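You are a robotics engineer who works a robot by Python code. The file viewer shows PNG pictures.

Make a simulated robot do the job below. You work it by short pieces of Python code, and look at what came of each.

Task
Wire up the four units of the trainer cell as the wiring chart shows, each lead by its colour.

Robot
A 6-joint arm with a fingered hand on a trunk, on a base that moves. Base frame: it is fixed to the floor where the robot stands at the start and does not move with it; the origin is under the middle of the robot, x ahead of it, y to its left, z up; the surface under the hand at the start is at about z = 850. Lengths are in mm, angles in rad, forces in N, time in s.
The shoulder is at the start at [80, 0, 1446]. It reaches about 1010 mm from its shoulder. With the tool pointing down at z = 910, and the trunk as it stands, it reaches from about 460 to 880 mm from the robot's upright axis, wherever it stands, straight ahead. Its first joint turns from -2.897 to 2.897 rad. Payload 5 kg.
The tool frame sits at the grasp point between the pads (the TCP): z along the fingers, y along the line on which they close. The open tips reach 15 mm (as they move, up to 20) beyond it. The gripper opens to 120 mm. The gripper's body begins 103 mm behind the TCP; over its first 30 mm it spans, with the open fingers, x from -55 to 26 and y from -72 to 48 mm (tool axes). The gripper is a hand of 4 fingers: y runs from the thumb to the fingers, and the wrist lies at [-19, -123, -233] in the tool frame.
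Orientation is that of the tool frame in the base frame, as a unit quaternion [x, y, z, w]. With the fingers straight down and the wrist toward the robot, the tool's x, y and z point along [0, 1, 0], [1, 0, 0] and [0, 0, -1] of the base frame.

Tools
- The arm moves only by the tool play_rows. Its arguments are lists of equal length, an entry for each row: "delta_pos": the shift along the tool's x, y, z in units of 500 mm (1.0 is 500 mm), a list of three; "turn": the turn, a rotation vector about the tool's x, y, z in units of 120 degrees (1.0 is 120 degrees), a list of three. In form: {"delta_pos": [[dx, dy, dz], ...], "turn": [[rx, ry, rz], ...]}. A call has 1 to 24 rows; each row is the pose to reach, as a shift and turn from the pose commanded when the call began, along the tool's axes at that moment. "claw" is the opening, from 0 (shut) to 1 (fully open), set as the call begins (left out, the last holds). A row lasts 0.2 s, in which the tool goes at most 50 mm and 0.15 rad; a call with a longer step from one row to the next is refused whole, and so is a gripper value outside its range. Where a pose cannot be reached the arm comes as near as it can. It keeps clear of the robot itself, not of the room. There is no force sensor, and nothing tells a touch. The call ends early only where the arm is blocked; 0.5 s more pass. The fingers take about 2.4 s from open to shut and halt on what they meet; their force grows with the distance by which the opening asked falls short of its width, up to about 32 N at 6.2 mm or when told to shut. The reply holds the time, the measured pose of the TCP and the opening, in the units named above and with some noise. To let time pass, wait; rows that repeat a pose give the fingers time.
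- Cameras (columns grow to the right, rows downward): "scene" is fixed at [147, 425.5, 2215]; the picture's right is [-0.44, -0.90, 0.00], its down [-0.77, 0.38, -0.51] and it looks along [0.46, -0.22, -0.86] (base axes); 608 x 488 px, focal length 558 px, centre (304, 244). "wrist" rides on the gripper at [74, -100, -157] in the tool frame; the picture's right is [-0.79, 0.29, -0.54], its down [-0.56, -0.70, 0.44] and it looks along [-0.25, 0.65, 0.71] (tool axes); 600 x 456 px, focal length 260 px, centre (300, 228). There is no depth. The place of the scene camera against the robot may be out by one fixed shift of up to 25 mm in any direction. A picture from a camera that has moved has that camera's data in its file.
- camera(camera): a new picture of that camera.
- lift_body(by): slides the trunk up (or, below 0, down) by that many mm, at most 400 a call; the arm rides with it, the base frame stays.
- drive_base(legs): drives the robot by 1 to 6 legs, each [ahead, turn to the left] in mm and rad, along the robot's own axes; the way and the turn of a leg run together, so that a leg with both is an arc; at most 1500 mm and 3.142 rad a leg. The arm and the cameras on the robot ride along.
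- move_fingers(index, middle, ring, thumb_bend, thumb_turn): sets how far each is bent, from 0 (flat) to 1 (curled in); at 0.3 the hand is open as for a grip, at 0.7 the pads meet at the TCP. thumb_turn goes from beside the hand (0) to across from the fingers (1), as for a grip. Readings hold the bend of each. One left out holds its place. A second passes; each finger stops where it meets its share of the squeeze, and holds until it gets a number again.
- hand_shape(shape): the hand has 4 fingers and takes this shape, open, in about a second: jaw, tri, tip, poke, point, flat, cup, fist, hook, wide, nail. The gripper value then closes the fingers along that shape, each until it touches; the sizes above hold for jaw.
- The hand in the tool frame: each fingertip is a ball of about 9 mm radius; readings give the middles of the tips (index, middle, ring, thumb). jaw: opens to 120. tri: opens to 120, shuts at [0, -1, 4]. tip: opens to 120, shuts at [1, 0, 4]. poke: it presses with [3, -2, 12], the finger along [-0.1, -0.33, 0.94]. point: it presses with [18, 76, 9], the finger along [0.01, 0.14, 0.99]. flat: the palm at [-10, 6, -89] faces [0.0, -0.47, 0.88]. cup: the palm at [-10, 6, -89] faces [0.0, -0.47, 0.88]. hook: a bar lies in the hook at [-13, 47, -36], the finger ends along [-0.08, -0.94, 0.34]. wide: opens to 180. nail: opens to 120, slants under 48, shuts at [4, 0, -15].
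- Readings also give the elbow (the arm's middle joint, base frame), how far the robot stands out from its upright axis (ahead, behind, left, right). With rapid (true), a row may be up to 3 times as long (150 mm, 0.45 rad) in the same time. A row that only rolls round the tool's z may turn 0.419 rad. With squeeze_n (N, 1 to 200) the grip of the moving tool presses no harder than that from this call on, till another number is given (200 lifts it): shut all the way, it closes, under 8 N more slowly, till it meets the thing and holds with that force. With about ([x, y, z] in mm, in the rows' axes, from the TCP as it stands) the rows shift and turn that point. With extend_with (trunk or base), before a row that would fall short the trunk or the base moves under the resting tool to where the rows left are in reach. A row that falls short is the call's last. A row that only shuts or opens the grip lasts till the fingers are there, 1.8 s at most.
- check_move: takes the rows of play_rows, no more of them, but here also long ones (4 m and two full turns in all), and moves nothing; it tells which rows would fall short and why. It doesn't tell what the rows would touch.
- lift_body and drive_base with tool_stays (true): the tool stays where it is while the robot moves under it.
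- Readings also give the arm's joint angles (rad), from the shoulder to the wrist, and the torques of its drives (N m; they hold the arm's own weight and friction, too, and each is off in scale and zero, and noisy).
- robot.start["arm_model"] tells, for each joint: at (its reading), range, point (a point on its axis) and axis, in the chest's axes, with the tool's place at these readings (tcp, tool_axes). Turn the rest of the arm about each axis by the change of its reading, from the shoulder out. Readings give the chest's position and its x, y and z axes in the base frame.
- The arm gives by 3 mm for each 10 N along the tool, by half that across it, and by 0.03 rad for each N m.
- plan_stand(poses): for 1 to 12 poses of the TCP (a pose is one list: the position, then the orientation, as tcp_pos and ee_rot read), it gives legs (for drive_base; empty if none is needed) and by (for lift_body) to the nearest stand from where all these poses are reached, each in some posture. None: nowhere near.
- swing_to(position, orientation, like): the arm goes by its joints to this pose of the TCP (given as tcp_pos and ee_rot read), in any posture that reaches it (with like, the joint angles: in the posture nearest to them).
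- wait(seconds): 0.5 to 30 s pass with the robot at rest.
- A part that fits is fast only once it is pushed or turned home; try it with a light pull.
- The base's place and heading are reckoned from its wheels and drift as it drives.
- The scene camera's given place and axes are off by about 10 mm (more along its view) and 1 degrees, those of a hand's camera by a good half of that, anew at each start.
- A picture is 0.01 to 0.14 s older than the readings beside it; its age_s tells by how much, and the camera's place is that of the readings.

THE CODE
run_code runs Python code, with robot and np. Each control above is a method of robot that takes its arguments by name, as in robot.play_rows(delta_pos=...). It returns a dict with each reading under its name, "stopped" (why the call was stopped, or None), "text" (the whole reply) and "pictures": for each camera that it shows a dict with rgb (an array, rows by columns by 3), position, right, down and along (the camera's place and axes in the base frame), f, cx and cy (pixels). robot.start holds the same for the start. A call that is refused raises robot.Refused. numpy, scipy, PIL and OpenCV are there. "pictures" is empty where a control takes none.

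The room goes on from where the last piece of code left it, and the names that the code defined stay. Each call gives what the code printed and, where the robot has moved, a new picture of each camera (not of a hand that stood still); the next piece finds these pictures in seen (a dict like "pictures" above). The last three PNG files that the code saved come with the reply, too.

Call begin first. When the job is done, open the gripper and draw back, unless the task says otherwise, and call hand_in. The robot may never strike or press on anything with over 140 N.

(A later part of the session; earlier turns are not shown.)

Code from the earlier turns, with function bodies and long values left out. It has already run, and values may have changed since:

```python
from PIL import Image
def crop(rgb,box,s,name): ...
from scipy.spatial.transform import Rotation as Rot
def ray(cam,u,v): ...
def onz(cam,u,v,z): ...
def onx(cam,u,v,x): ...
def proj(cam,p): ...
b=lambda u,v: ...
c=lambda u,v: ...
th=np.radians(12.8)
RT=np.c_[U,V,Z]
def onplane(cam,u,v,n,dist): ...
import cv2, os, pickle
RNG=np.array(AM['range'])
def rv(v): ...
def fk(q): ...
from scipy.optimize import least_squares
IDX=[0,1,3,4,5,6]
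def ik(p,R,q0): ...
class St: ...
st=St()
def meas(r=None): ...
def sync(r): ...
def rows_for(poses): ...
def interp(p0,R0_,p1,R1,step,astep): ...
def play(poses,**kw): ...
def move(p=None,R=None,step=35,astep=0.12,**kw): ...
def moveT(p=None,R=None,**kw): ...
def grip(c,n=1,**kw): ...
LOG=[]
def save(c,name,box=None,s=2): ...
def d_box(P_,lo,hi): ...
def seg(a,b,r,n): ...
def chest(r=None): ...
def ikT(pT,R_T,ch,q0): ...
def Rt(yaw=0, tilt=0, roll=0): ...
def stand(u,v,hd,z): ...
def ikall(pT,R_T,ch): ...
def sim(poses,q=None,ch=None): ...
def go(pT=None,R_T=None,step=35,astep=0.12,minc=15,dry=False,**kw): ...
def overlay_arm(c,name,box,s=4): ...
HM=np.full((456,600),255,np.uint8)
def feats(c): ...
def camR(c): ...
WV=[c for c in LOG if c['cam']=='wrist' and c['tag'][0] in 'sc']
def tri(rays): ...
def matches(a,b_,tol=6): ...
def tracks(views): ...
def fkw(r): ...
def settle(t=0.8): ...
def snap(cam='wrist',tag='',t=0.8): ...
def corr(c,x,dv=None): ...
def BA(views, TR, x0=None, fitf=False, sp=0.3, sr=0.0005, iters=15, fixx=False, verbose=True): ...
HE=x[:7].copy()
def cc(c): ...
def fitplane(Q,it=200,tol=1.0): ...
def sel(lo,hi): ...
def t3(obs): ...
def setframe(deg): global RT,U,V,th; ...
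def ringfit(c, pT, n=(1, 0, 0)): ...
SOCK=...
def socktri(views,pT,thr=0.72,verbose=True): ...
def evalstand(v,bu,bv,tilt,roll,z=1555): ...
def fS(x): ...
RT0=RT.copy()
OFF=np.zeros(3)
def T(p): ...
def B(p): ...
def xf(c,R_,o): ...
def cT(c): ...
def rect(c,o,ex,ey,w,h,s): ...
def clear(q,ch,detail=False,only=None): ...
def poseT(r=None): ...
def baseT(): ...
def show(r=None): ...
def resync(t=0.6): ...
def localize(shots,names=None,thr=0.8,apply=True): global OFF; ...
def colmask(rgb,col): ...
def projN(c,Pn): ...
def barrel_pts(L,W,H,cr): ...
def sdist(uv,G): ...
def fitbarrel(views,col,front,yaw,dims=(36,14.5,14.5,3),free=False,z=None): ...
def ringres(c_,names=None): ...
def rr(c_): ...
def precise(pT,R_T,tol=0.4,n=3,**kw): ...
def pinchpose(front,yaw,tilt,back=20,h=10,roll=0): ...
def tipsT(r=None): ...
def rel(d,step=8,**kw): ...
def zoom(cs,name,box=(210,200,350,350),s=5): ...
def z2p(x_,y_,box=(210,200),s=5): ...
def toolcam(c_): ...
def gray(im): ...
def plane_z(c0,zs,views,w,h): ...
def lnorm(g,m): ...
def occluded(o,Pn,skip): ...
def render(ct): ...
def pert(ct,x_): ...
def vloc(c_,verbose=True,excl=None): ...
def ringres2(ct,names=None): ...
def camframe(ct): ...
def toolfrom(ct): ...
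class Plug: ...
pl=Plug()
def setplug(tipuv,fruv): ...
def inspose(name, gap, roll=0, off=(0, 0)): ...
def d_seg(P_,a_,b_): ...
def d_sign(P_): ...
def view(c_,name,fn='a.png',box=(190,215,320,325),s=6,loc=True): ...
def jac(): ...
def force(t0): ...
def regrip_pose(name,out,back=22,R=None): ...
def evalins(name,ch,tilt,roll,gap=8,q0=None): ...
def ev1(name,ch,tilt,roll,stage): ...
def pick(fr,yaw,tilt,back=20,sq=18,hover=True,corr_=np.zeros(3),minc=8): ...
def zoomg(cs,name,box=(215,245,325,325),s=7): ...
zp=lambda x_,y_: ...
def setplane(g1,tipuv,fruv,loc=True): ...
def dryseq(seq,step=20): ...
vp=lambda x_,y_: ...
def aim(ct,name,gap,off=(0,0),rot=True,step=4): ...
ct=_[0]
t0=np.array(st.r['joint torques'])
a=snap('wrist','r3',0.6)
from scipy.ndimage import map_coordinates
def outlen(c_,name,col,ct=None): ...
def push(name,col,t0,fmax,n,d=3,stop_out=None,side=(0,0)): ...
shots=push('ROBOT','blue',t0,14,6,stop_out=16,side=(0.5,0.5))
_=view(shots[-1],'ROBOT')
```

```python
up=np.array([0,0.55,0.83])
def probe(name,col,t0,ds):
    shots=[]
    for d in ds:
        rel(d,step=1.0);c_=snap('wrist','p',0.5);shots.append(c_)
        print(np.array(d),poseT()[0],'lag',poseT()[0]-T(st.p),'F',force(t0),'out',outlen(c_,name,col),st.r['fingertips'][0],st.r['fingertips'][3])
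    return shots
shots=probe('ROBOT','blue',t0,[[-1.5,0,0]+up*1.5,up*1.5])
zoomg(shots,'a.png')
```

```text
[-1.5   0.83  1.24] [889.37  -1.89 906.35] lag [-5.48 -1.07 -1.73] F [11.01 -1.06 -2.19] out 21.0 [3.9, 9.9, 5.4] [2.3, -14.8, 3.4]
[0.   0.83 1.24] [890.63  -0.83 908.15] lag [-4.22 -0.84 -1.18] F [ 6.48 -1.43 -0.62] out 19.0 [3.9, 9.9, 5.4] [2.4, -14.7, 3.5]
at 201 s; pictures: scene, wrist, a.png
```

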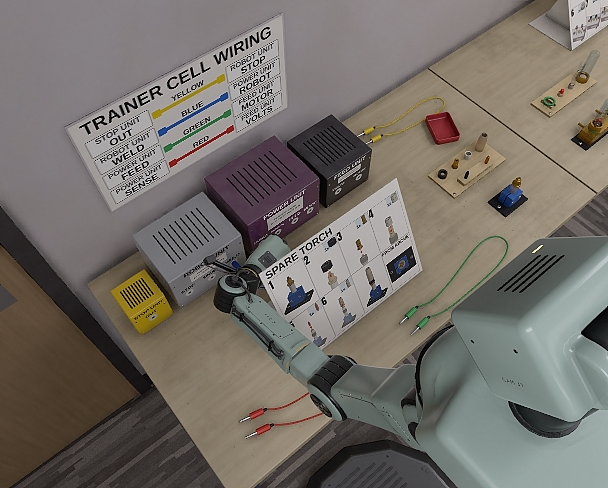

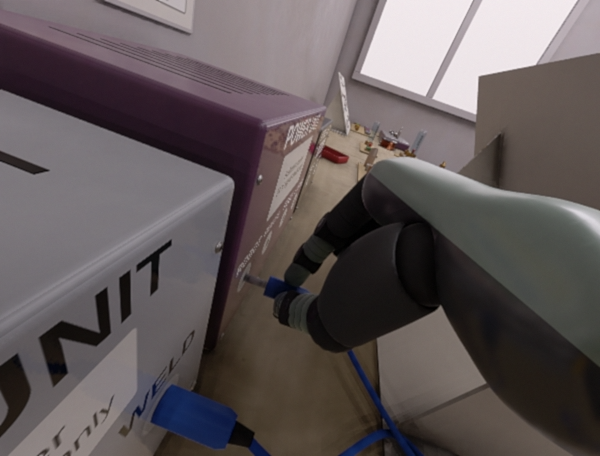

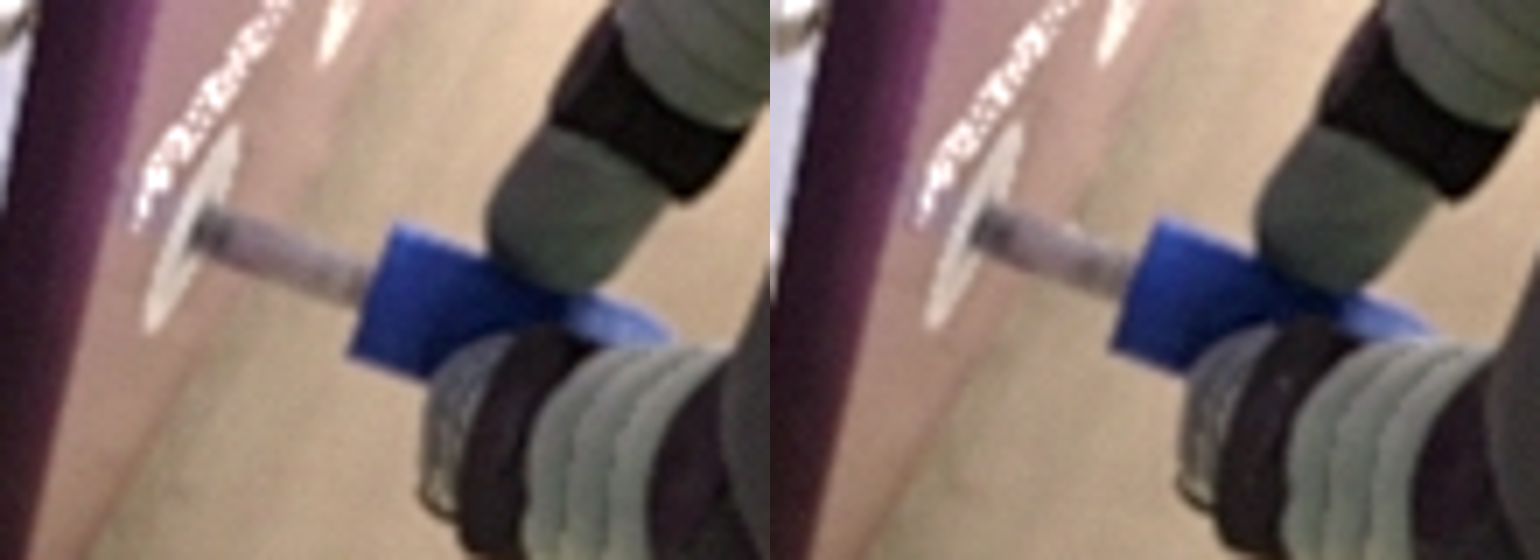

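```python
shots=push('ROBOT','blue',t0,12,3,stop_out=15,side=(0.2,0.4))
def unload(t0):
    for k in range(6):
        F=force(t0)
        if F[0]<3: break
        rel([-min(6,max(2,F[0]*0.4)),0,0],step=3);settle(0.5)
unload(t0);grip(0.22,2);a=snap('wrist','r5');o=outlen(a,'ROBOT','blue');print(o)
resync()
for tl,rl in((22,-20),(25,-20),(22,-17),(26,-18)):
    p_,R_=regrip_pose('ROBOT',o,R=Rt(0,tl,rl))
    for du in(0,o+3):
        q,e=ikT(p_+[du,0,0],R_,chest(),st.r['joint angles']);print(tl,rl,du,round(e,1),clear(q,chest(),1))
_=view(a,'ROBOT')
```

```text
[894.26   0.32 909.05] lag [-3.59  0.11 -0.68] F [ 7.8  -3.1  -1.68] out 15.5 [3.9, 9.9, 5.4] [2.4, -14.7, 3.5]
[897.07  -0.39 908.75] lag [-3.78 -0.61 -0.98] F [10.87 -3.57 -2.18] out 13.25 [3.9, 9.9, 5.4] [2.4, -14.7, 3.5]
12.75
22 -20 0 0.0 [(20, 'fore', 'sign'), (24, 'cam', 'rob'), (30, 'fing', 'pow')]
22 -20 15.75 0.0 [(14, 'fing', 'pow'), (16, 'cam', 'rob'), (17, 'thumb2', 'pow')]
25 -20 0 0.0 [(19, 'fore', 'sign'), (30, 'cam', 'rob'), (31, 'wrist', 'sign')]
25 -20 15.75 0.0 [(15, 'fing', 'pow'), (18, 'thumb2', 'pow'), (18, 'fore', 'sign')]
22 -17 0 0.0 [(13, 'fore', 'sign'), (27, 'wrist', 'sign'), (30, 'fing', 'pow')]
22 -17 15.75 0.0 [(13, 'fore', 'sign'), (14, 'fing', 'pow'), (17, 'thumb2', 'pow')]
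26 -18 0 0.0 [(14, 'fore', 'sign'), (23, 'wrist', 'sign'), (28, 'palm', 'sign')]
26 -18 15.75 0.0 [(13, 'fore', 'sign'), (16, 'fing', 'pow'), (18, 'thumb2', 'pow')]
vloc {'robF': 36, 'powF': 36, 'robT': 1, 'powT': 47} med px 1.19 dpos [-0.29  0.01 -1.18] drot [-4.13  6.63 -0.7 ]
tip - socket [14.61  2.28  2.51] axis deg yaw,pitch [ 1.75 -0.58] rings []
at 208 s; pictures: scene, wrist, a.png
```

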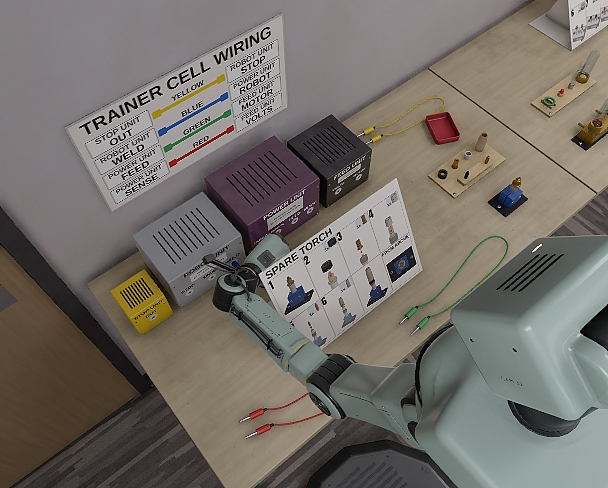

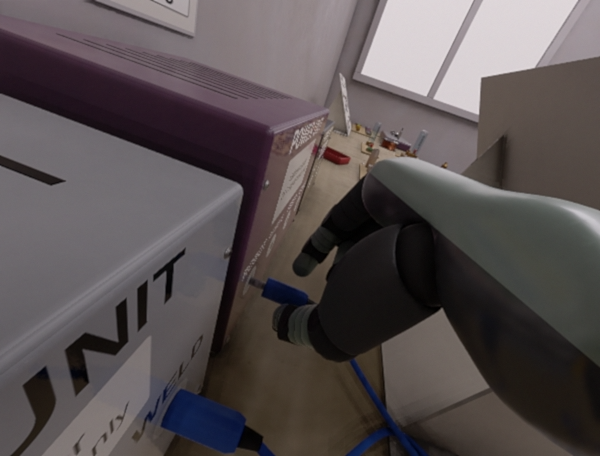

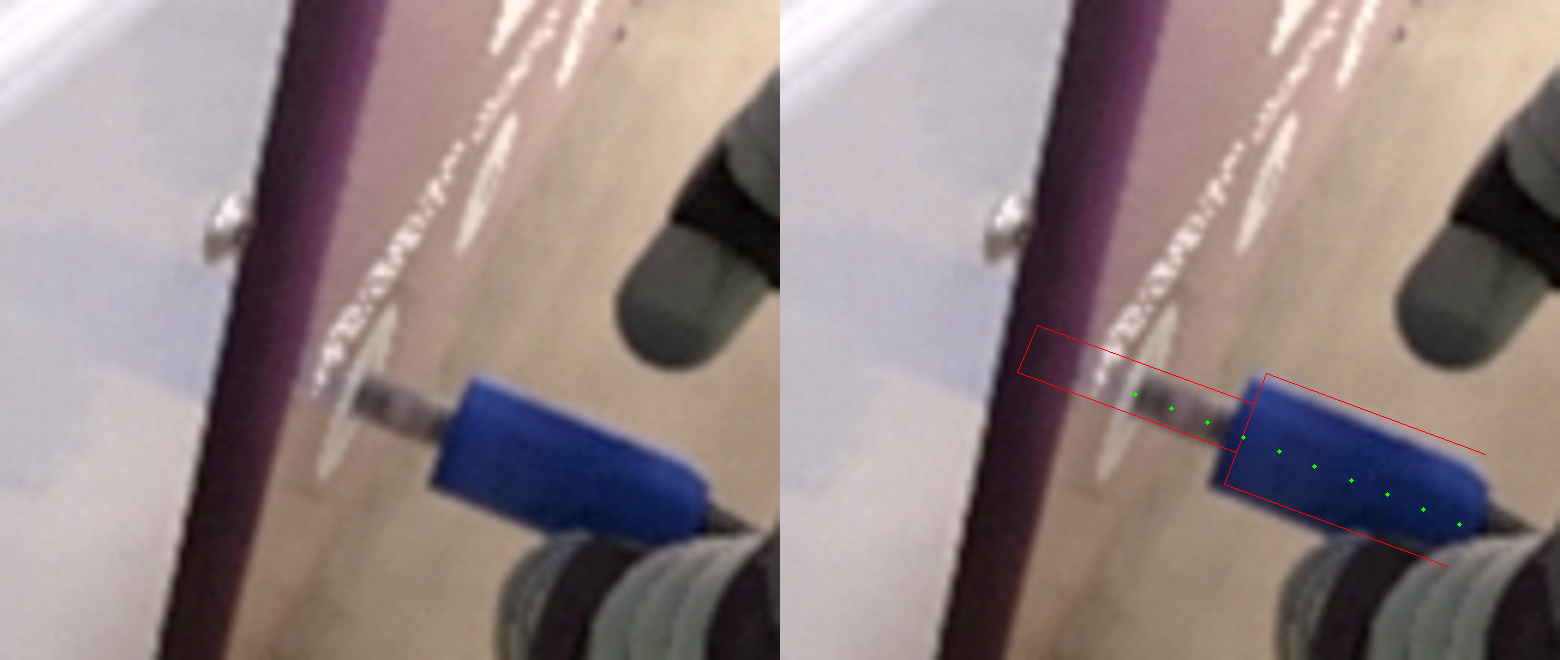

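```python
def seat(name,col,o,R,back=22,fmax=28,minc=8,dv=(0,0,0)):
    p_,R_=regrip_pose(name,o,back=back,R=R);p_=p_+dv
    precise(p_,R_,step=5,astep=0.04,tol=0.8,n=2,minc=minc)
    t0=np.array(st.r['joint torques'])
    grip(0.0,3,squeeze_n=32);a=snap('wrist','p');print('grip',st.r['grip_width'],st.r['fingertips'][0],st.r['fingertips'][3],'F',force(t0))
    return t0,[a]+push(name,col,t0,fmax,14)
t0,shots=seat('ROBOT','blue',o,Rt(0,24,-20))
zoomg([shots[0],shots[-2],shots[-1]],'a.png',(225,235,325,325),5)
```

```text
grip 7.8 [2.0, 10.2, 5.0] [0.1, -14.9, 3.0] F [-1.27  2.37  3.11]
[898.25  -2.49 900.45] lag [-3.43 -2.31  0.54] F [6.31 1.44 1.61] out 12.25 [2.0, 10.2, 5.0] [0.6, -15.0, 1.8]
[900.39  -2.04 899.85] lag [-4.29 -1.85 -0.06] F [9.77 3.1  1.87] out 11.5 [2.0, 10.2, 5.0] [-0.4, -15.7, 1.8]
[901.5   -2.59 898.55] lag [-6.18 -2.4  -1.36] F [11.84  2.4   2.5 ] out 10.5 [2.0, 10.2, 5.0] [-0.4, -15.7, 1.8]
[906.18  -3.2  899.05] lag [-4.5  -3.02 -0.86] F [10.79  2.57  1.07] out 5.0 [2.0, 10.2, 5.0] [-0.9, -15.4, 1.9]
[906.4   -2.64 898.45] lag [-7.28 -2.45 -1.46] F [14.82 -0.03  0.72] out 4.25 [1.9, 9.8, 4.7] [-0.9, -14.9, 2.5]
[911.1   -2.23 896.75] lag [-5.58 -2.04 -3.16] F [11.03  1.99  1.67] out -3.0 [1.9, 9.8, 4.7] [-0.9, -14.9, 2.5]
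[911.51  -2.22 896.25] lag [-8.17 -2.03 -3.66] F [17.9  -0.01 -1.74] out -3.0 [2.1, 11.3, 4.6] [0.4, -14.9, 2.6]
[913.66  -2.69 897.95] lag [-9.02 -2.5  -1.96] F [20.12 -0.31  0.67] out -3.0 [2.1, 11.3, 4.6] [-1.7, -13.3, 1.6]
[914.22  -2.92 897.15] lag [-11.46  -2.73  -2.76] F [25.49 -0.97 -1.14] out -3.0 [2.1, 11.3, 4.6] [-2.5, -13.8, 2.3]
[914.88  -2.24 897.95] lag [-13.8   -2.05  -1.96] F [27.53 -0.32  0.04] out -3.0 [2.1, 11.3, 4.6] [-4.4, -14.9, 2.3]
vloc: too few
[919.01  -3.04 895.35] lag [-12.67  -2.85  -4.56] F [24.75  1.27  5.4 ] out -3.0 [1.1, 10.3, 4.4] [-5.3, -11.7, 0.2]
vloc: too few
[922.1   -3.41 893.65] lag [-12.58  -3.22  -6.26] F [27.4   2.79  4.35] out -3.0 [2.3, 10.1, 3.8] [-6.9, -10.8, 1.4]
STOP None clock: 231.5
tcp_pos: [899.3, 196.7, 893.2]
ee_rot: [0.956, 0.131, 0.219, 0.147]
grip_width: 8.2
shape: tip
bend: [0.7, 1.0, 1.0, 0.65, 1.0]
fingertips: [[3.9, 9.6, 4.1], [-11.2, -2.2, -68.4], [-32.9, -4.7, -77.5], [-7.5, -11.0, -0.4]]
joint angles: [-0.079, 0.513, 0.0, 0.81, -1.115, -1.216, 2.112]
joint torques: [-6.16, 43.54, 0.03, 19.8, -3.56, 8.2, 0.9]
elbow: [450.5, 260.9, 1165.6]
joints allo
vloc: too few
[921.28  -3.43 893.25] lag [-0.02 -0.1   0.  ] F [32.9   1.82  3.19] out -2.75 [3.9, 9.6, 4.1] [-7.5, -11.0, -0.4]
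at 232 s; pictures: scene, wrist, a.png
```

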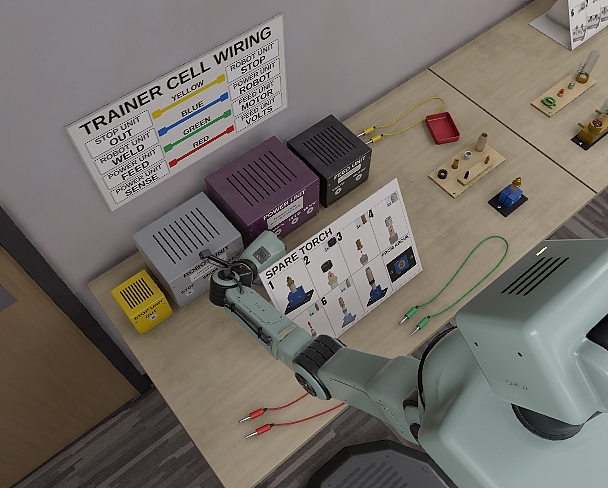

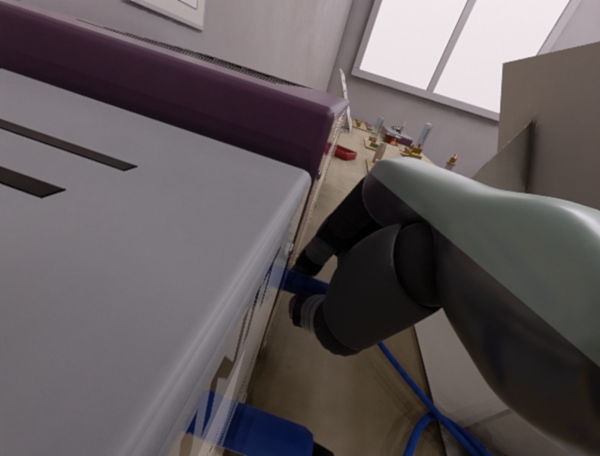

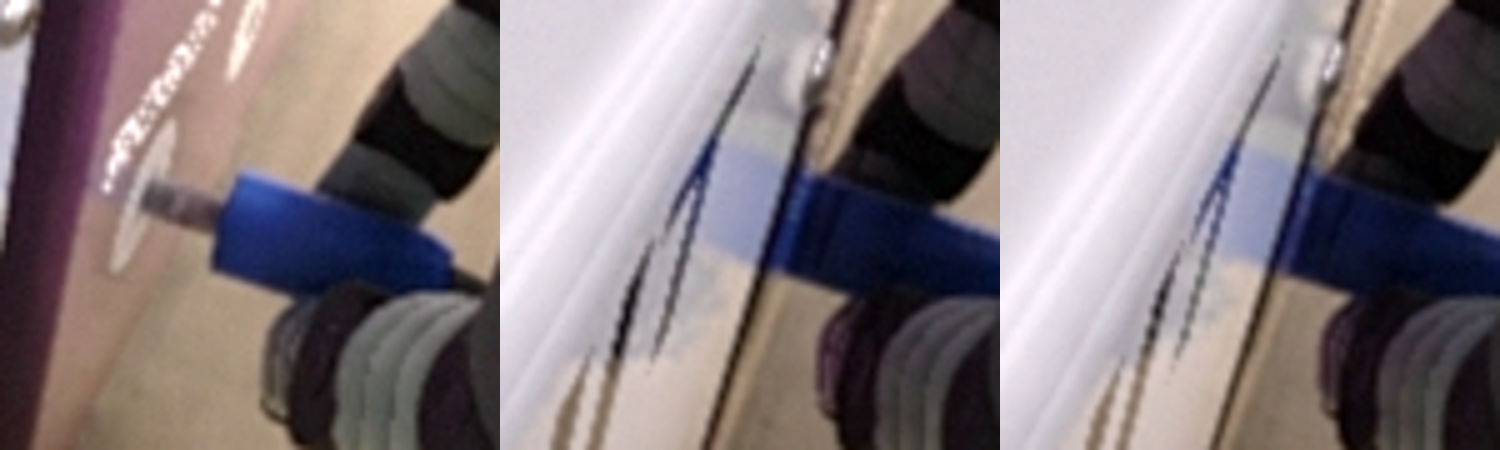

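```python
for k in range(6):
    F=force(t0);print(poseT()[0],F)
    if F[0]<4: break
    rel([-min(6,max(2,F[0]*0.4)),0,0],step=3);settle(0.5)
grip(0.22,2);resync();show()
go(poseT()[0]+[-18,2,10],None,step=6,minc=5)
go([880,15,945],Rt(0,22,-20),step=10,minc=10);a=snap('wrist','i2')
go([870,170,945],Rt(0,22,-20),step=15,minc=10);go([825,190,950],Rt(10,25,-5),step=15);a2=snap('wrist','i3')
def inspect(c_,names,fn):
    ct=vloc(c_);o=[]
    for n_ in names:
        S_=SOCK[n_];ray_=S_-[20,0,0]-ct['position'];ex=np.cross([1,0,0],ray_);ex/=np.linalg.norm(ex)
        im=rect(ct,S_-[22,0,0],ex,[-1,0,0],40,70,8).copy()
        for d_,col in((0,(0,255,0)),(33.6,(255,0,0)),(42.5,(255,0,0))):
            y_=int((35-22+d_)*8);cv2.line(im,(0,y_),(70,y_),col,1);cv2.line(im,(250,y_),(320,y_),col,1)
        o.append(im)
    Image.fromarray((255*(np.hstack(o)/255.)**0.7).astype(np.uint8)).save(fn)
inspect(a2,['WELD','ROBOT'],'a.png');inspect(a,['ROBOT'],'b.png')
```

```text
[921.28  -3.43 893.25] [32.9   1.82  3.19]
[920.79  -3.33 893.35] [22.06  3.44  6.06]
[920.64  -4.01 893.45] [9.55 4.1  8.27]
[920.13  -4.   893.85] [ 1.6   4.27 12.47]
t 238.1 None tcp [922.45  -2.77 900.05] err [0. 0. 0.] rot err mrad [0. 0. 0.] w 27.0 q [-0.08  0.47  0.    0.9  -1.1  -1.22  2.07] base [184.29 134.32] 0.5614099627231085 cz 1500.7
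vloc {'stopF': 6, 'robF': 92, 'powF': 35, 'robT': 109, 'powT': 62} med px 0.51 dpos [-1.07  1.01 -0.36] drot [-0.78  2.98  0.69]
vloc {'robF': 56, 'powF': 40, 'robT': 3, 'powT': 97} med px 0.8 dpos [-0.34  0.4  -0.87] drot [-4.14  3.07  0.1 ]
at 246 s; pictures: scene, wrist, a.png, b.png
```

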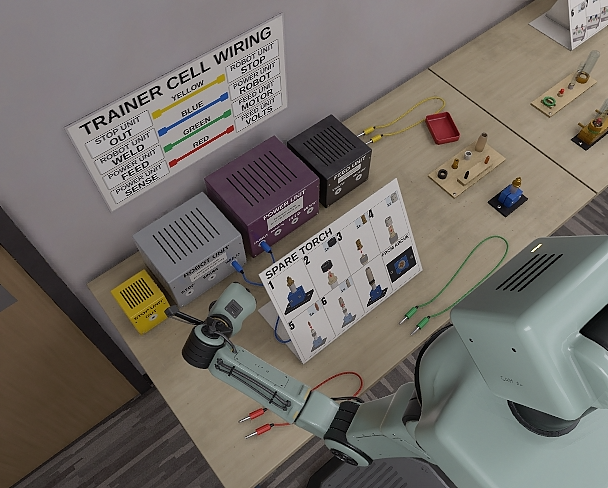

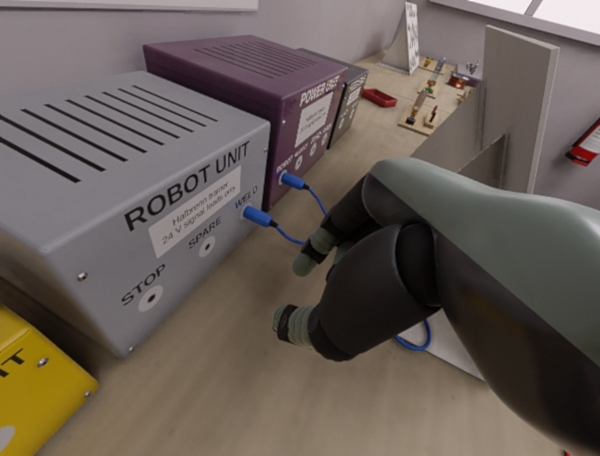

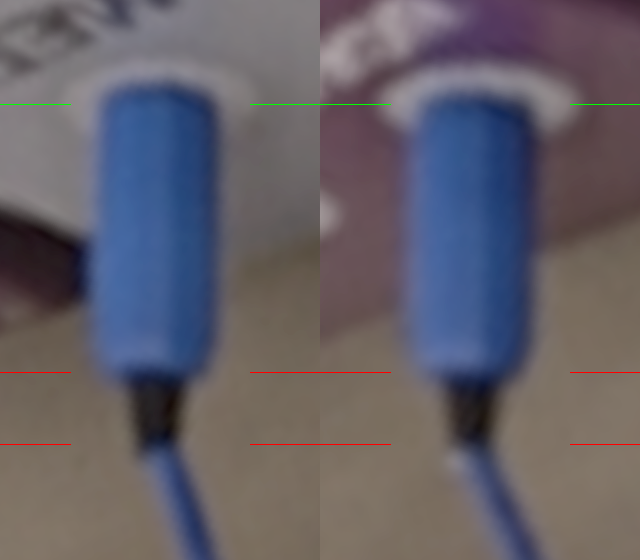

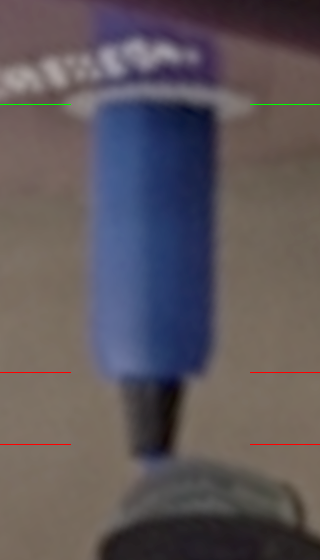

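```python
def jl(q): return np.minimum(q-RNG[:,0],RNG[:,1]-q)[IDX].min().round(2)
for nm,fr,yaw in[('green',[539,-170],90),('red',[585,298],90)]:
    for bu,bv in[(184,134),(100,134),(30,134),(100,-200),(30,-200),(100,-400),(225,-400)]:
        pg,Rg=pinchpose(fr,yaw,4);o=[]
        for dz in(0,120):
            s=ikall(pg+[0,0,dz],Rg,stand(bu,bv,0,1555));o.append([(float(jl(q)),clear(q,stand(bu,bv,0,1555))) for q in s[:1]])
        print(nm,(bu,bv),o)
for bu,bv in[(215,-360),(230,-400),(250,-440)]:
    ch=stand(bu,bv,0,1555)
    print((bu,bv),[(n_,tl,rl,sg,ev1(n_,ch,tl,rl,sg)) for n_,tl,rl,sg in[('FEED',4,28,1),('FEED',10,28,2),('SENSE',4,28,1),('SENSE',10,28,2),('VOLTS',10,38,1),('MOTOR',20,35,1)]])
```

```text
green (184, 134) [[(0.66, (20, 'thumb2', 'table'))], [(0.37, (95, 'fing', 'sign'))]]
green (100, 134) [[(0.78, (20, 'thumb2', 'table'))], [(0.49, (95, 'fing', 'sign'))]]
green (30, 134) [[(0.88, (20, 'thumb2', 'table'))], [(0.58, (95, 'fing', 'sign'))]]
green (100, -200) [[(0.73, (20, 'thumb2', 'table'))], [(0.38, (95, 'fing', 'sign'))]]
green (30, -200) [[(0.87, (20, 'thumb2', 'table'))], [(0.52, (95, 'fing', 'sign'))]]
green (100, -400) [[(0.83, (20, 'thumb2', 'table'))], [(0.49, (95, 'fing', 'sign'))]]
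green (225, -400) [[(0.68, (20, 'thumb2', 'table'))], [(0.32, (95, 'fing', 'sign'))]]
red (184, 134) [[(0.71, (20, 'thumb2', 'table'))], [(0.35, (135, 'fing', 'sign'))]]
red (100, 134) [[(0.85, (20, 'thumb2', 'table'))], [(0.51, (135, 'fing', 'sign'))]]
red (30, 134) [[(1.01, (20, 'thumb2', 'table'))], [(0.67, (135, 'fing', 'sign'))]]
red (100, -200) [[(0.94, (20, 'thumb2', 'table'))], [(0.65, (135, 'fing', 'sign'))]]
red (30, -200) [[(0.67, (20, 'thumb2', 'table'))], [(0.76, (135, 'fing', 'sign'))]]
red (100, -400) [[], []]
red (225, -400) [[], [(0.48, (135, 'fing', 'sign'))]]
(215, -360) [('FEED', 4, 28, 1, ((20, 'palm', 'pow'), 0.74)), ('FEED', 10, 28, 2, ((18, 'fore', 'sign'), 0.7)), ('SENSE', 4, 28, 1, ((20, 'palm', 'feed'), 0.89)), ('SENSE', 10, 28, 2, ((14, 'fore', 'sign'), 0.85)), ('VOLTS', 10, 38, 1, ((14, 'fore', 'sign'), 1.15)), ('MOTOR', 20, 35, 1, ((40, 'wrist', 'sign'), 1.29))]
(230, -400) [('FEED', 4, 28, 1, ((20, 'palm', 'pow'), 0.72)), ('FEED', 10, 28, 2, ((19, 'fore', 'sign'), 0.66)), ('SENSE', 4, 28, 1, ((20, 'palm', 'feed'), 0.89)), ('SENSE', 10, 28, 2, ((15, 'fore', 'sign'), 0.85)), ('VOLTS', 10, 38, 1, ((16, 'fore', 'sign'), 1.2)), ('MOTOR', 20, 35, 1, ((40, 'wrist', 'sign'), 1.35))]
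(250, -440) [('FEED', 4, 28, 1, ((20, 'palm', 'pow'), 0.7)), ('FEED', 10, 28, 2, ((21, 'fore', 'sign'), 0.64)), ('SENSE', 4, 28, 1, ((20, 'palm', 'feed'), 0.9)), ('SENSE', 10, 28, 2, ((15, 'fore', 'sign'), 0.86)), ('VOLTS', 10, 38, 1, ((17, 'fore', 'sign'), 1.25)), ('MOTOR', 20, 35, 1, ((40, 'wrist', 'sign'), 1.41))]
at 246 s; pictures: none, as the robot has not moved
```

```python
resync()
go([830,260,1060],Rt(30,15,-5));r=robot.lift_body(by=1555-st.r['chest position'][2]);resync()
go([800,250,1260],Rt(70,0,-25));go([760,134,1280],Rt(90,0,-25));resync();show()
(bu,bv),hd=baseT()
r=robot.drive_base(legs=[[-35,0],[0,np.radians(-90-hd)],[bv+440,0],[0,np.radians(90)],[76,0]]);print(r['stopped']);resync();show();print(st.r['stands out'])
```

```text
t 254.4 None tcp [ 761.62  132.49 1280.45] err [0. 0. 0.] rot err mrad [0. 0. 0.] w 25.8 q [ 0.09  0.14  0.    2.52  0.07 -1.58 -0.04] base [184.29 134.32] 0.6760015217492733 cz 1554.3
None
t 269.5 None tcp [ 779.36 -458.83 1281.35] err [0. 0. 0.] rot err mrad [0. 0. 0.] w 25.8 q [ 0.09  0.14  0.    2.52  0.07 -1.58 -0.04] base [ 203.72 -446.01] 0.10304372661844956 cz 1554.7
[614.0, 296.0, 338.0, 338.0]
at 270 s; pictures: scene, wrist
```

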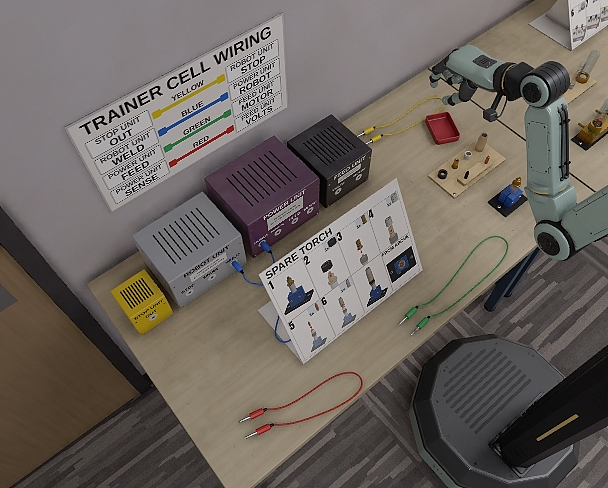

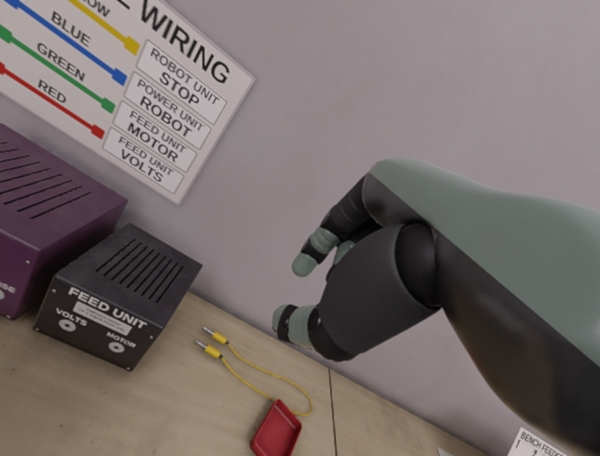

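```python
seq=[([800,-480,1150],Rt(90,0,-10)),([790,-480,990],Rt(90,0,0)),([830,-450,960],Rt(120,0,0)),([860,-420,950],Rt(145,5,0)),([860,-440,1080],Rt(110,0,0)),([880,-330,1130],Rt(90,0,0)),([870,-200,1110],Rt(80,0,10)),([860,-300,1110],Rt(40,15,15))]
dryseq(seq,35)
```

```text
[ 800 -480 1150] (173, 'thumb2', 'sign') 0.0 0.09 [ 0.14  0.11  0.    2.21  0.1  -1.51 -0.1 ]
[ 790 -480  990] (90, 'thumb2', 'wood') 0.0 0.08 [ 0.13  0.04  0.    1.86  0.08 -1.26 -0.13]
[ 830 -450  960] (58, 'fing', 'feed') 0.0 0.1 [ 0.17  0.2   0.    1.58  0.41 -1.27 -0.72]
[ 860 -420  950] (12, 'fing', 'feed') 0.0 0.1 [ 0.17  0.43  0.    1.19  0.62 -1.42 -1.13]
[ 860 -440 1080] (21, 'fing', 'feed') 0.0 0.12 [ 0.1   0.3   0.    1.79  0.27 -1.5  -0.39]
[ 880 -330 1130] (83, 'thumb', 'sign') 0.0 0.15 [-0.21  0.39  0.    1.82 -0.13 -1.57  0.17]
[ 870 -200 1110] (71, 'thumb2', 'sign') 0.0 0.1 [-0.45  0.55  0.    1.53 -0.27 -1.69  0.54]
[ 860 -300 1110] (68, 'thumb2', 'sign') 0.0 0.08 [-0.3   0.41  0.    1.76 -0.28 -1.8   1.17]
at 270 s; pictures: none, as the robot has not moved
```

```python
seq[3]=([825,-430,960],Rt(140,5,0));RV=[]
for i,(p,R) in enumerate(seq):
    go(p,R,minc=25);RV.append(snap('wrist','R%d'%i,1.2));sync(st.r)
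    if i==1: localize(RV,thr=0.75)
Image.fromarray(np.vstack([np.hstack([c_['rgb'] for c_ in RV[k:k+2]]) for k in(0,2)])).save('a.png')
Image.fromarray(np.vstack([np.hstack([c_['rgb'] for c_ in RV[k:k+2]]) for k in(4,6)])).save('b.png')
localize(RV,thr=0.8);show()
```

```text
Traceback (most recent call last):
  File "code55", line 5, in <module>
    if i==1: localize(RV,thr=0.75)
             ~~~~~~~~^^^^^^^^^^^^^
  File "code18", line 49, in localize
    piv=np.mean([SOCK[k] for k,_,_ in ob],0);pb=B(piv)
                                                ~^^^^^
  File "code18", line 4, in B
    def B(p): return RT@np.array(p,float)+OFF
                     ~~^~~~~~~~~~~~~~~~~~
ValueError: matmul: Input operand 1 does not have enough dimensions (has 0, gufunc core with signature (n?,k),(k,m?)->(n?,m?) requires 1)
at 275 s; pictures: scene, wrist
```

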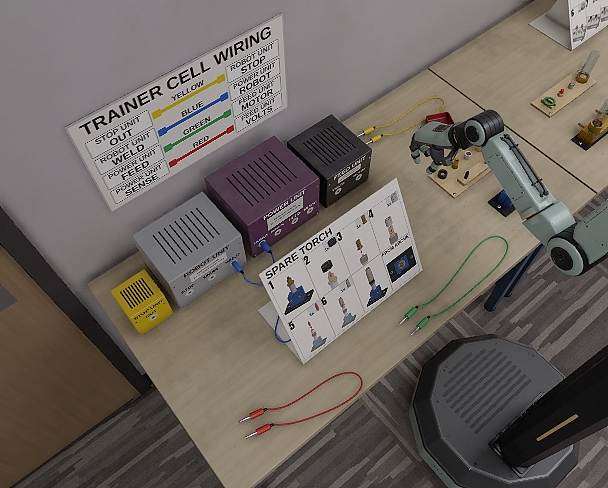

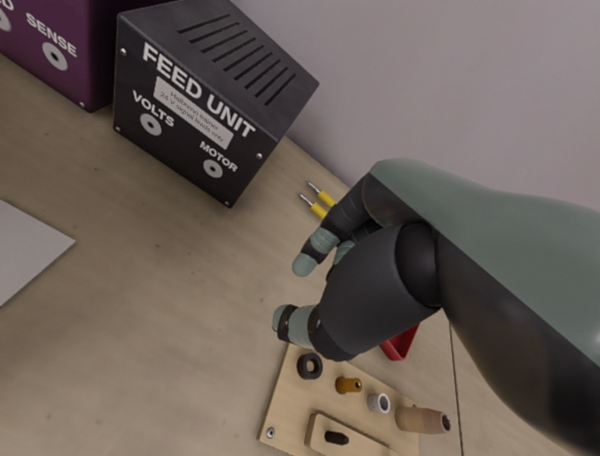

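```python
def coarse(ob):
    global OFF
    piv=np.mean([SOCK[k] for k,_,_ in ob],0);pb=B(piv)
    def f(x): return np.r_[np.concatenate([proj(corr(c_,HE),rv([0,0,th+x[3]])@(SOCK[k]-piv)+pb+x[:3])-uv for k,c_,uv in ob])/0.7,x[:2]/50,x[2]/1,x[3]/0.04]
    s=least_squares(f,np.zeros(4));print('coarse',s.x[:3],np.degrees(s.x[3]),s.fun[:-4]*.7)
    setframe(np.degrees(th+s.x[3]));OFF=pb+s.x[:3]-RT@piv
coarse([('SENSE',RV[1],(54.5,56.5)),('VOLTS',RV[1],(151.5,125.5)),('MOTOR',RV[1],(212.5,168.5))])
localize(RV,thr=0.75);show()
for i,(p,R) in list(enumerate(seq))[2:]:
    go(p,R,minc=25);RV.append(snap('wrist','R%d'%i,1.2));sync(st.r)
Image.fromarray(np.vstack([np.hstack([c_['rgb'] for c_ in RV[k:k+2]]) for k in(0,2)])).save('a.png')
Image.fromarray(np.vstack([np.hstack([c_['rgb'] for c_ in RV[k:k+2]]) for k in(4,6)])).save('b.png')
localize(RV,thr=0.8);show()
```

```text
coarse [-13.17  -9.31  -0.21] 0.12136466600714099 [ 0.11  0.18 -0.59 -0.62  0.57  0.4 ]
loc n 6 ['MOTOR', 'SENSE', 'VOLTS'] shift [ 0.71  0.34 -0.39] deg -0.19 rms px 0.33
loc n 6 ['MOTOR', 'SENSE', 'VOLTS'] shift [ 0.08  0.07 -0.1 ] deg -0.03 rms px 0.34
t 275.3 None tcp [ 803.54 -475.93  989.15] err [0. 0. 0.] rot err mrad [0. 0. 0.] w 25.8 q [ 0.13  0.04  0.    1.86  0.08 -1.26 -0.13] base [ 218.01 -441.14] 0.19722548946220972 cz 1555.3
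loc n 26 ['FEED', 'MOTOR', 'REMOTE', 'SENSE', 'VOLTS'] shift [-0.64 -1.18  1.18] deg -0.05 rms px 0.63
loc n 27 ['FEED', 'MOTOR', 'REMOTE', 'SENSE', 'VOLTS'] shift [-0.16 -0.05  0.18] deg 0.03 rms px 0.64
t 291.6 None tcp [ 861.1  -299.32 1109.19] err [0. 0. 0.] rot err mrad [0. 0. 0.] w 25.8 q [-0.29  0.37  0.    1.81 -0.28 -1.82  1.17] base [ 219.12 -440.36] 0.21645926687194697 cz 1553.3
at 292 s; pictures: scene, wrist, a.png, b.png
```

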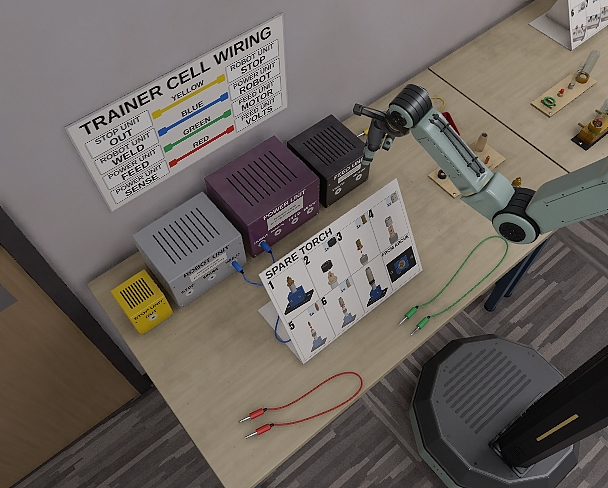

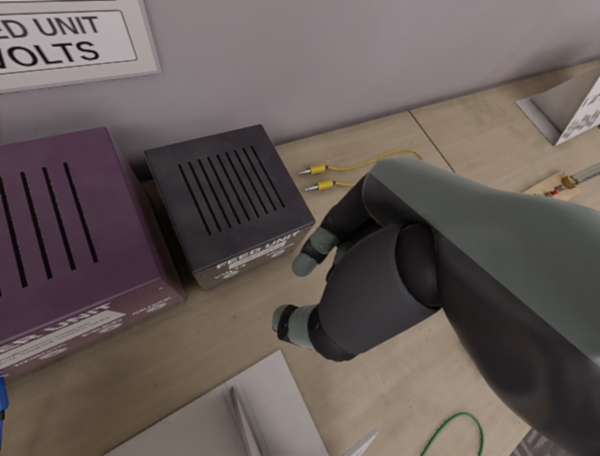

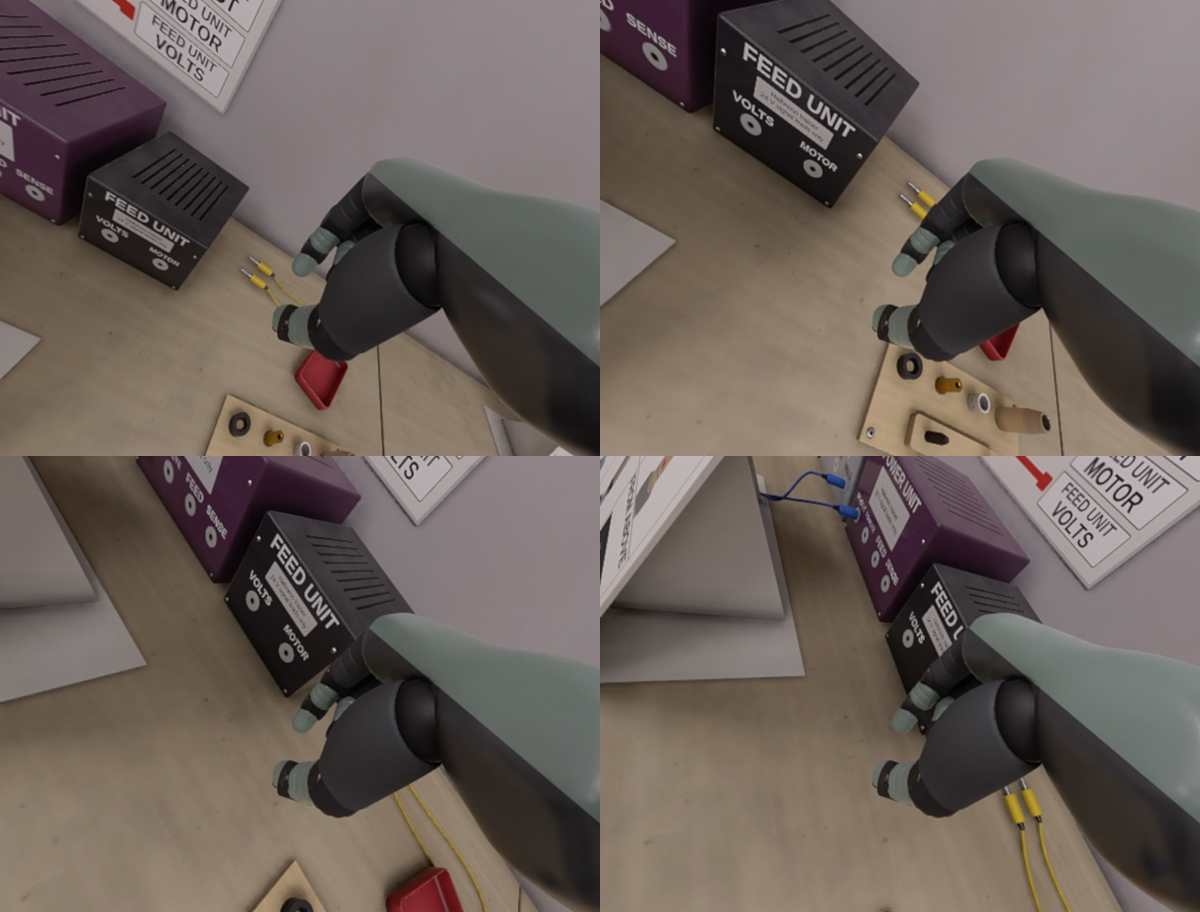

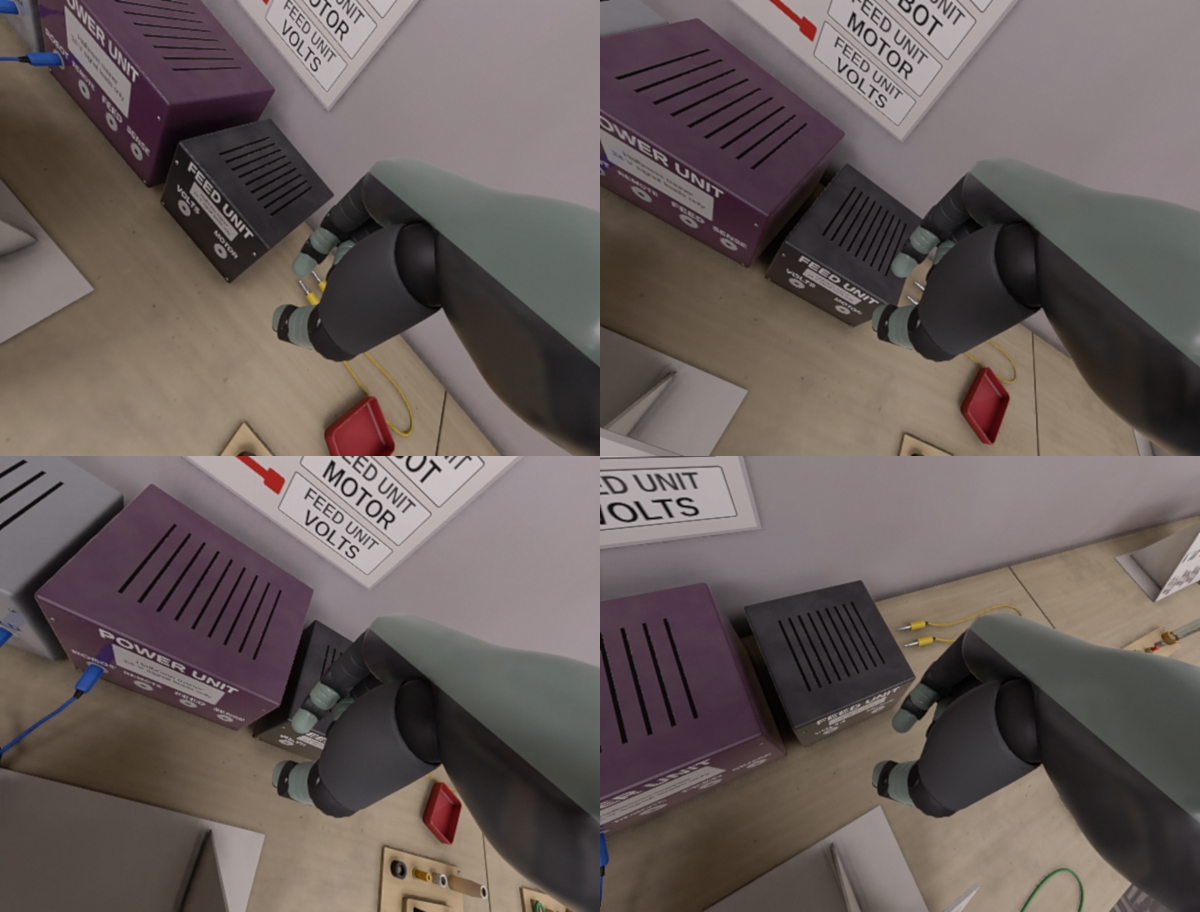

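```python
def asold(v):
    c0=xf(v,RT,OFF);return dict(v,**{k:RT0@c0[k] for k in('position','right','down','along')})
V3=WV+[asold(v) for v in RV]
TR3=tracks(V3);x3,X3_,e3=BA(V3,TR3,sp=0.8,sr=0.0015);print(x3[7:].reshape(-1,6)*[1,1,1,1e3,1e3,1e3])
CV3={v['tag']:dict(xf(corr(v,x3[:7],x3[7+6*i:13+6*i]),RT0,np.zeros(3)),rgb=v['rgb']) for i,v in enumerate(V3)}
ti=np.array([j for j,t in enumerate(TR3) for _ in t]);emax=np.zeros(len(TR3));np.maximum.at(emax,ti,e3);ok=emax<0.4;XT=X3_@RT0
for k,lo,hi in [('stop',[890,290,860],[960,400,950]),('rob',[890,50,860],[960,280,990]),('pow',[890,-205,860],[960,30,1010]),('feed',[890,-400,860],[960,-225,985]),('powtop',[950,-205,1000],[1120,20,1050]),('feedtop',[950,-400,970],[1120,-225,1010]),('table',[700,-560,840],[1100,-300,860])]:
    Q=sel(lo,hi)
    if len(Q)>5:
        c0,nn,a_,b_=fitplane(Q,tol=0.6);print(k,c0,(nn*1000).round(),a_,b_)
def socktri(views,pT,thr=0.8):
    rays=[];used=[]
    for k,c_ in views.items():
        uv=proj(c_,pT)
        if not(12<uv[0]<588 and 12<uv[1]<444) or HM[int(uv[1]),int(uv[0])]==0 or (pT-c_['position'])@c_['along']<0: continue
        q,sc=ringfit(c_,pT)
        if sc>thr: d=q-c_['position'];rays.append((c_['position'],d/np.linalg.norm(d)));used.append((k,*q[1:].round(1).tolist()))
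    return tri(rays),used
for k in SOCK: print(k,*socktri(CV3,SOCK[k]))
```

```text
med 0.085 inl 0.89 t [ 0.35 -2.7   1.96] r mrad [6.38 6.92 1.97] f% -0.0 sd [0.68 0.57 1.41] [0.8  0.75 0.95 0.  ]
[[ 0.37 -0.12 -0.43 -0.56  1.21  0.57]
 [-0.52  0.01  0.49 -0.24 -0.68  0.47]
 [-0.12 -0.5  -0.15  0.1  -0.01 -0.07]
 [ 0.33  1.05  0.21  0.95  0.22 -0.23]
 [ 0.12  0.56 -0.22 -0.63 -0.44  0.94]
 [-0.03 -0.45  0.28 -0.24 -0.97  0.27]
 [-0.13 -0.92 -0.14  0.14  0.25 -0.04]
 [-0.02 -0.26 -0.02 -0.67  0.35  0.06]
 [ 0.19  0.27 -0.03  0.24  0.28 -0.01]
 [ 0.05 -0.28 -0.25 -1.91  0.61  1.21]
 [-0.38 -0.56  0.17 -0.2  -0.67 -1.41]
 [-0.77  0.11  0.17  1.26  0.03 -0.11]
 [ 0.92  0.37 -0.19 -0.12  0.1  -1.14]
 [ 0.81 -0.3  -0.42 -0.49 -0.21  0.05]
 [-0.69  0.22  0.57  0.61  0.2  -0.76]
 [-0.72  0.22  0.09  0.26  0.36 -0.69]
 [ 0.6   0.59 -0.12  1.04 -0.49  0.13]]
stop [934.16 344.7  936.93] [1000.    2.  -13.] 83 83
rob [933.92 178.18 940.68] [1000.   -3.    2.] 119 225
pow [934.38 -89.28 958.61] [1000.    2.   -4.] 69 161
feed [ 934.1  -310.02  943.15] [1000.   -4.    2.] 83 195
powtop [1019.54 -107.06 1019.45] [-68.  19. 997.] 11 11
feedtop [1025.01 -305.09  985.98] [  24.    2. 1000.] 25 25
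table [ 906.09 -466.56  848.89] [-62.  41. 997.] 4 7
OUT [934.4  344.84 897.78] [('s3', 344.9, 897.5), ('c0', 344.9, 897.5), ('c1', 344.7, 897.6), ('c2', 344.8, 897.5), ('c3', 344.8, 897.5), ('c4', 344.8, 897.6), ('c5', 344.9, 897.5)]
STOP [934.17 235.08 897.74] [('s3', 234.9, 897.1), ('c0', 234.9, 897.3), ('c1', 234.8, 897.4), ('c2', 234.8, 897.2), ('c3', 234.8, 897.2), ('c4', 235.0, 897.3), ('c5', 234.9, 897.0)]
SPARE [934.69 164.55 896.81] [('s2', 164.3, 896.7), ('s3', 164.8, 896.8), ('c0', 164.9, 897.0), ('c2', 164.5, 897.1), ('c3', 164.6, 897.0), ('c4', 164.8, 897.1), ('c5', 164.6, 896.7)]
WELD [934.53  94.47 896.85] [('s2', 94.3, 896.5), ('s3', 94.9, 896.8), ('c2', 94.2, 896.9), ('c3', 94.3, 896.8), ('c4', 94.5, 896.9), ('c5', 94.2, 896.4)]
ROBOT [934.46  -0.69 896.73] [('s1', -0.7, 896.5), ('s2', -0.7, 896.4), ('c3', -0.9, 896.7), ('c4', -0.5, 896.8), ('c5', -1.3, 896.2)]
REMOTE [934.34 -55.82 896.75] [('s1', -55.7, 896.4), ('s2', -55.7, 896.4), ('c3', -56.3, 896.6), ('c4', -55.9, 896.7), ('c5', -56.8, 896.0), ('R2', -55.5, 896.3), ('R3', -55.2, 896.5), ('R4', -55.3, 896.3), ('R5', -55.6, 896.2), ('R6', -55.7, 895.6)]
FEED [ 934.24 -115.81  896.85] [('s1', -115.6, 896.2), ('s2', -116.0, 896.0), ('c3', -116.7, 896.6), ('c4', -116.2, 896.5), ('R2', -115.3, 896.4), ('R3', -115.3, 896.6), ('R4', -115.2, 896.2), ('R5', -115.6, 895.9), ('R6', -115.9, 895.4)]
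SENSE [ 934.14 -170.87  896.85] [('s1', -170.8, 896.0), ('s2', -171.0, 896.1), ('c3', -172.3, 896.4), ('c4', -171.6, 896.5), ('R0', -170.4, 896.2), ('R1', -170.3, 896.2), ('R2', -170.4, 896.2), ('R3', -170.3, 896.3), ('R4', -170.2, 896.1), ('R5', -170.7, 895.8), ('R6', -171.2, 895.3)]
VOLTS [ 934.03 -275.82  896.78] [('s1', -275.9, 895.8), ('R0', -275.5, 895.9), ('R1', -275.5, 896.1), ('R2', -275.4, 896.2), ('R3', -275.3, 896.1), ('R4', -275.4, 895.8), ('R5', -276.0, 895.4)]
MOTOR [ 933.92 -355.85  896.79] [('s1', -356.1, 895.6), ('R0', -355.8, 895.7), ('R1', -355.7, 896.1), ('R2', -355.5, 896.1), ('R4', -355.7, 895.5), ('R5', -356.4, 895.2)]
at 292 s; pictures: none, as the robot has not moved
```

```python
HE=x3[:7].copy();CVT=CV3
for k in SOCK: SOCK[k]=socktri(CV3,SOCK[k])[0]
zp_=plane_z([1020,-100],np.arange(1014,1024,.25),['R6','R5','R4','s1','s2'],150,130);zf_=plane_z([1010,-315],np.arange(980,992,.25),['R7','R0','R4','R1','s1'],110,110);zr_=plane_z([1030,164],np.arange(992,1003,.25),['c3','s2','s3','c4'],150,130);zs_=plane_z([985,344],np.arange(950,962,.25),['c2','c0','c1','s3'],80,90)
print(zp_,zf_,zr_,zs_)
PL={'stopF':([934.4,344,903],[0,-1,0],[0,0,-1],88,96,'c2'),'robF':([934.4,164.5,923],[0,-1,0],[0,0,-1],208,140,'c3'),'powF':([934.25,-110,935],[0,-1,0],[0,0,-1],174,160,'R4'),'feedF':([934.0,-315,918],[0,-1,0],[0,0,-1],156,128,'R1'),
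'stopT':([985,344,zs_[0]],[0,-1,0],[-1,0,0],84,90,'c2'),'robT':([1030,164,zr_[0]],[0,-1,0],[-1,0,0],190,170,'s3'),'powT':([1025,-86,zp_[0]],[0,-1,0],[-1,0,0],200,160,'R6'),'feedT':([1010,-315,zf_[0]],[0,-1,0],[-1,0,0],140,130,'R7')}
good=[c_ for c_ in LOG if c_['cam']=='wrist' and (c_['tag'] in('l1','l2','pre','g2','c5b','i1','i3') or c_['tag'][0]=='R')]
CP=np.mean([toolcam(c_)['position'] for c_ in good],0);CR=Rot.from_matrix([camframe(toolcam(c_)) for c_ in good]).mean().as_matrix()
TC=dict(position=CP,right=CR[:,0],down=CR[:,1],along=CR[:,2],f=260.,cx=300.,cy=228.);print(CP)
for c_ in RV[2::2]: print(ringres2(vloc(c_)))
seq=[([800,-440,1120],Rt(80,0,0)),([620,-440,1060],Rt(90,0,0)),([540,-300,990],Rt(90,0,0)),([520,-250,930],Rt(90,4,0))]
dryseq(seq,35)
```

```text
(np.float64(1016.75), 0.83) (np.float64(987.0), 0.93) (np.float64(997.25), 0.82) (np.float64(958.0), 0.99)
[  75.41  -96.65 -156.6 ]
vloc {'powF': 38, 'feedF': 67, 'feedT': 12} med px 0.08 dpos [-0.94  0.33  0.64] drot [ 1.13  0.41 -0.77]
[('REMOTE', [-0.1, 0.0]), ('FEED', [0.1, 0.1]), ('SENSE', [0.0, -0.0]), ('VOLTS', [0.1, 0.1]), ('MOTOR', [0.1, -0.0])]
vloc {'robF': 1, 'powF': 60, 'feedF': 40, 'powT': 8, 'feedT': 15} med px 0.05 dpos [ 0.78 -0.63 -0.51] drot [-0.1   0.01  0.14]
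[('REMOTE', [0.1, 0.0]), ('FEED', [0.1, 0.0]), ('SENSE', [0.1, 0.0]), ('VOLTS', [0.1, 0.0]), ('MOTOR', [-0.0, -0.1])]
vloc {'robF': 2, 'powF': 45, 'robT': 8, 'powT': 62} med px 0.07 dpos [-0.82  0.01 -0.05] drot [ 1.24 -0.27 -0.27]
[('REMOTE', [-0.0, -0.2]), ('FEED', [-0.0, -0.1]), ('SENSE', [0.0, 0.1])]
[ 800 -440 1120] (54, 'thumb2', 'sign') 0.0 0.12 [-0.02  0.14  0.    2.15 -0.12 -1.66  0.14]
[ 620 -440 1060] (123, 'thumb', 'sign') 0.0 0.1 [ 0.07 -0.39  0.    2.47  0.04 -1.44 -0.06]
[ 540 -300  990] (94, 'fing', 'sign') 0.0 0.16 [-0.82 -0.52  0.    2.33 -0.47 -1.36  0.81]
[ 520 -250  930] (86, 'fing', 'sign') 0.0 0.1 [-1.02 -0.48  0.    2.13 -0.53 -1.26  1.11]
at 292 s; pictures: none, as the robot has not moved
```

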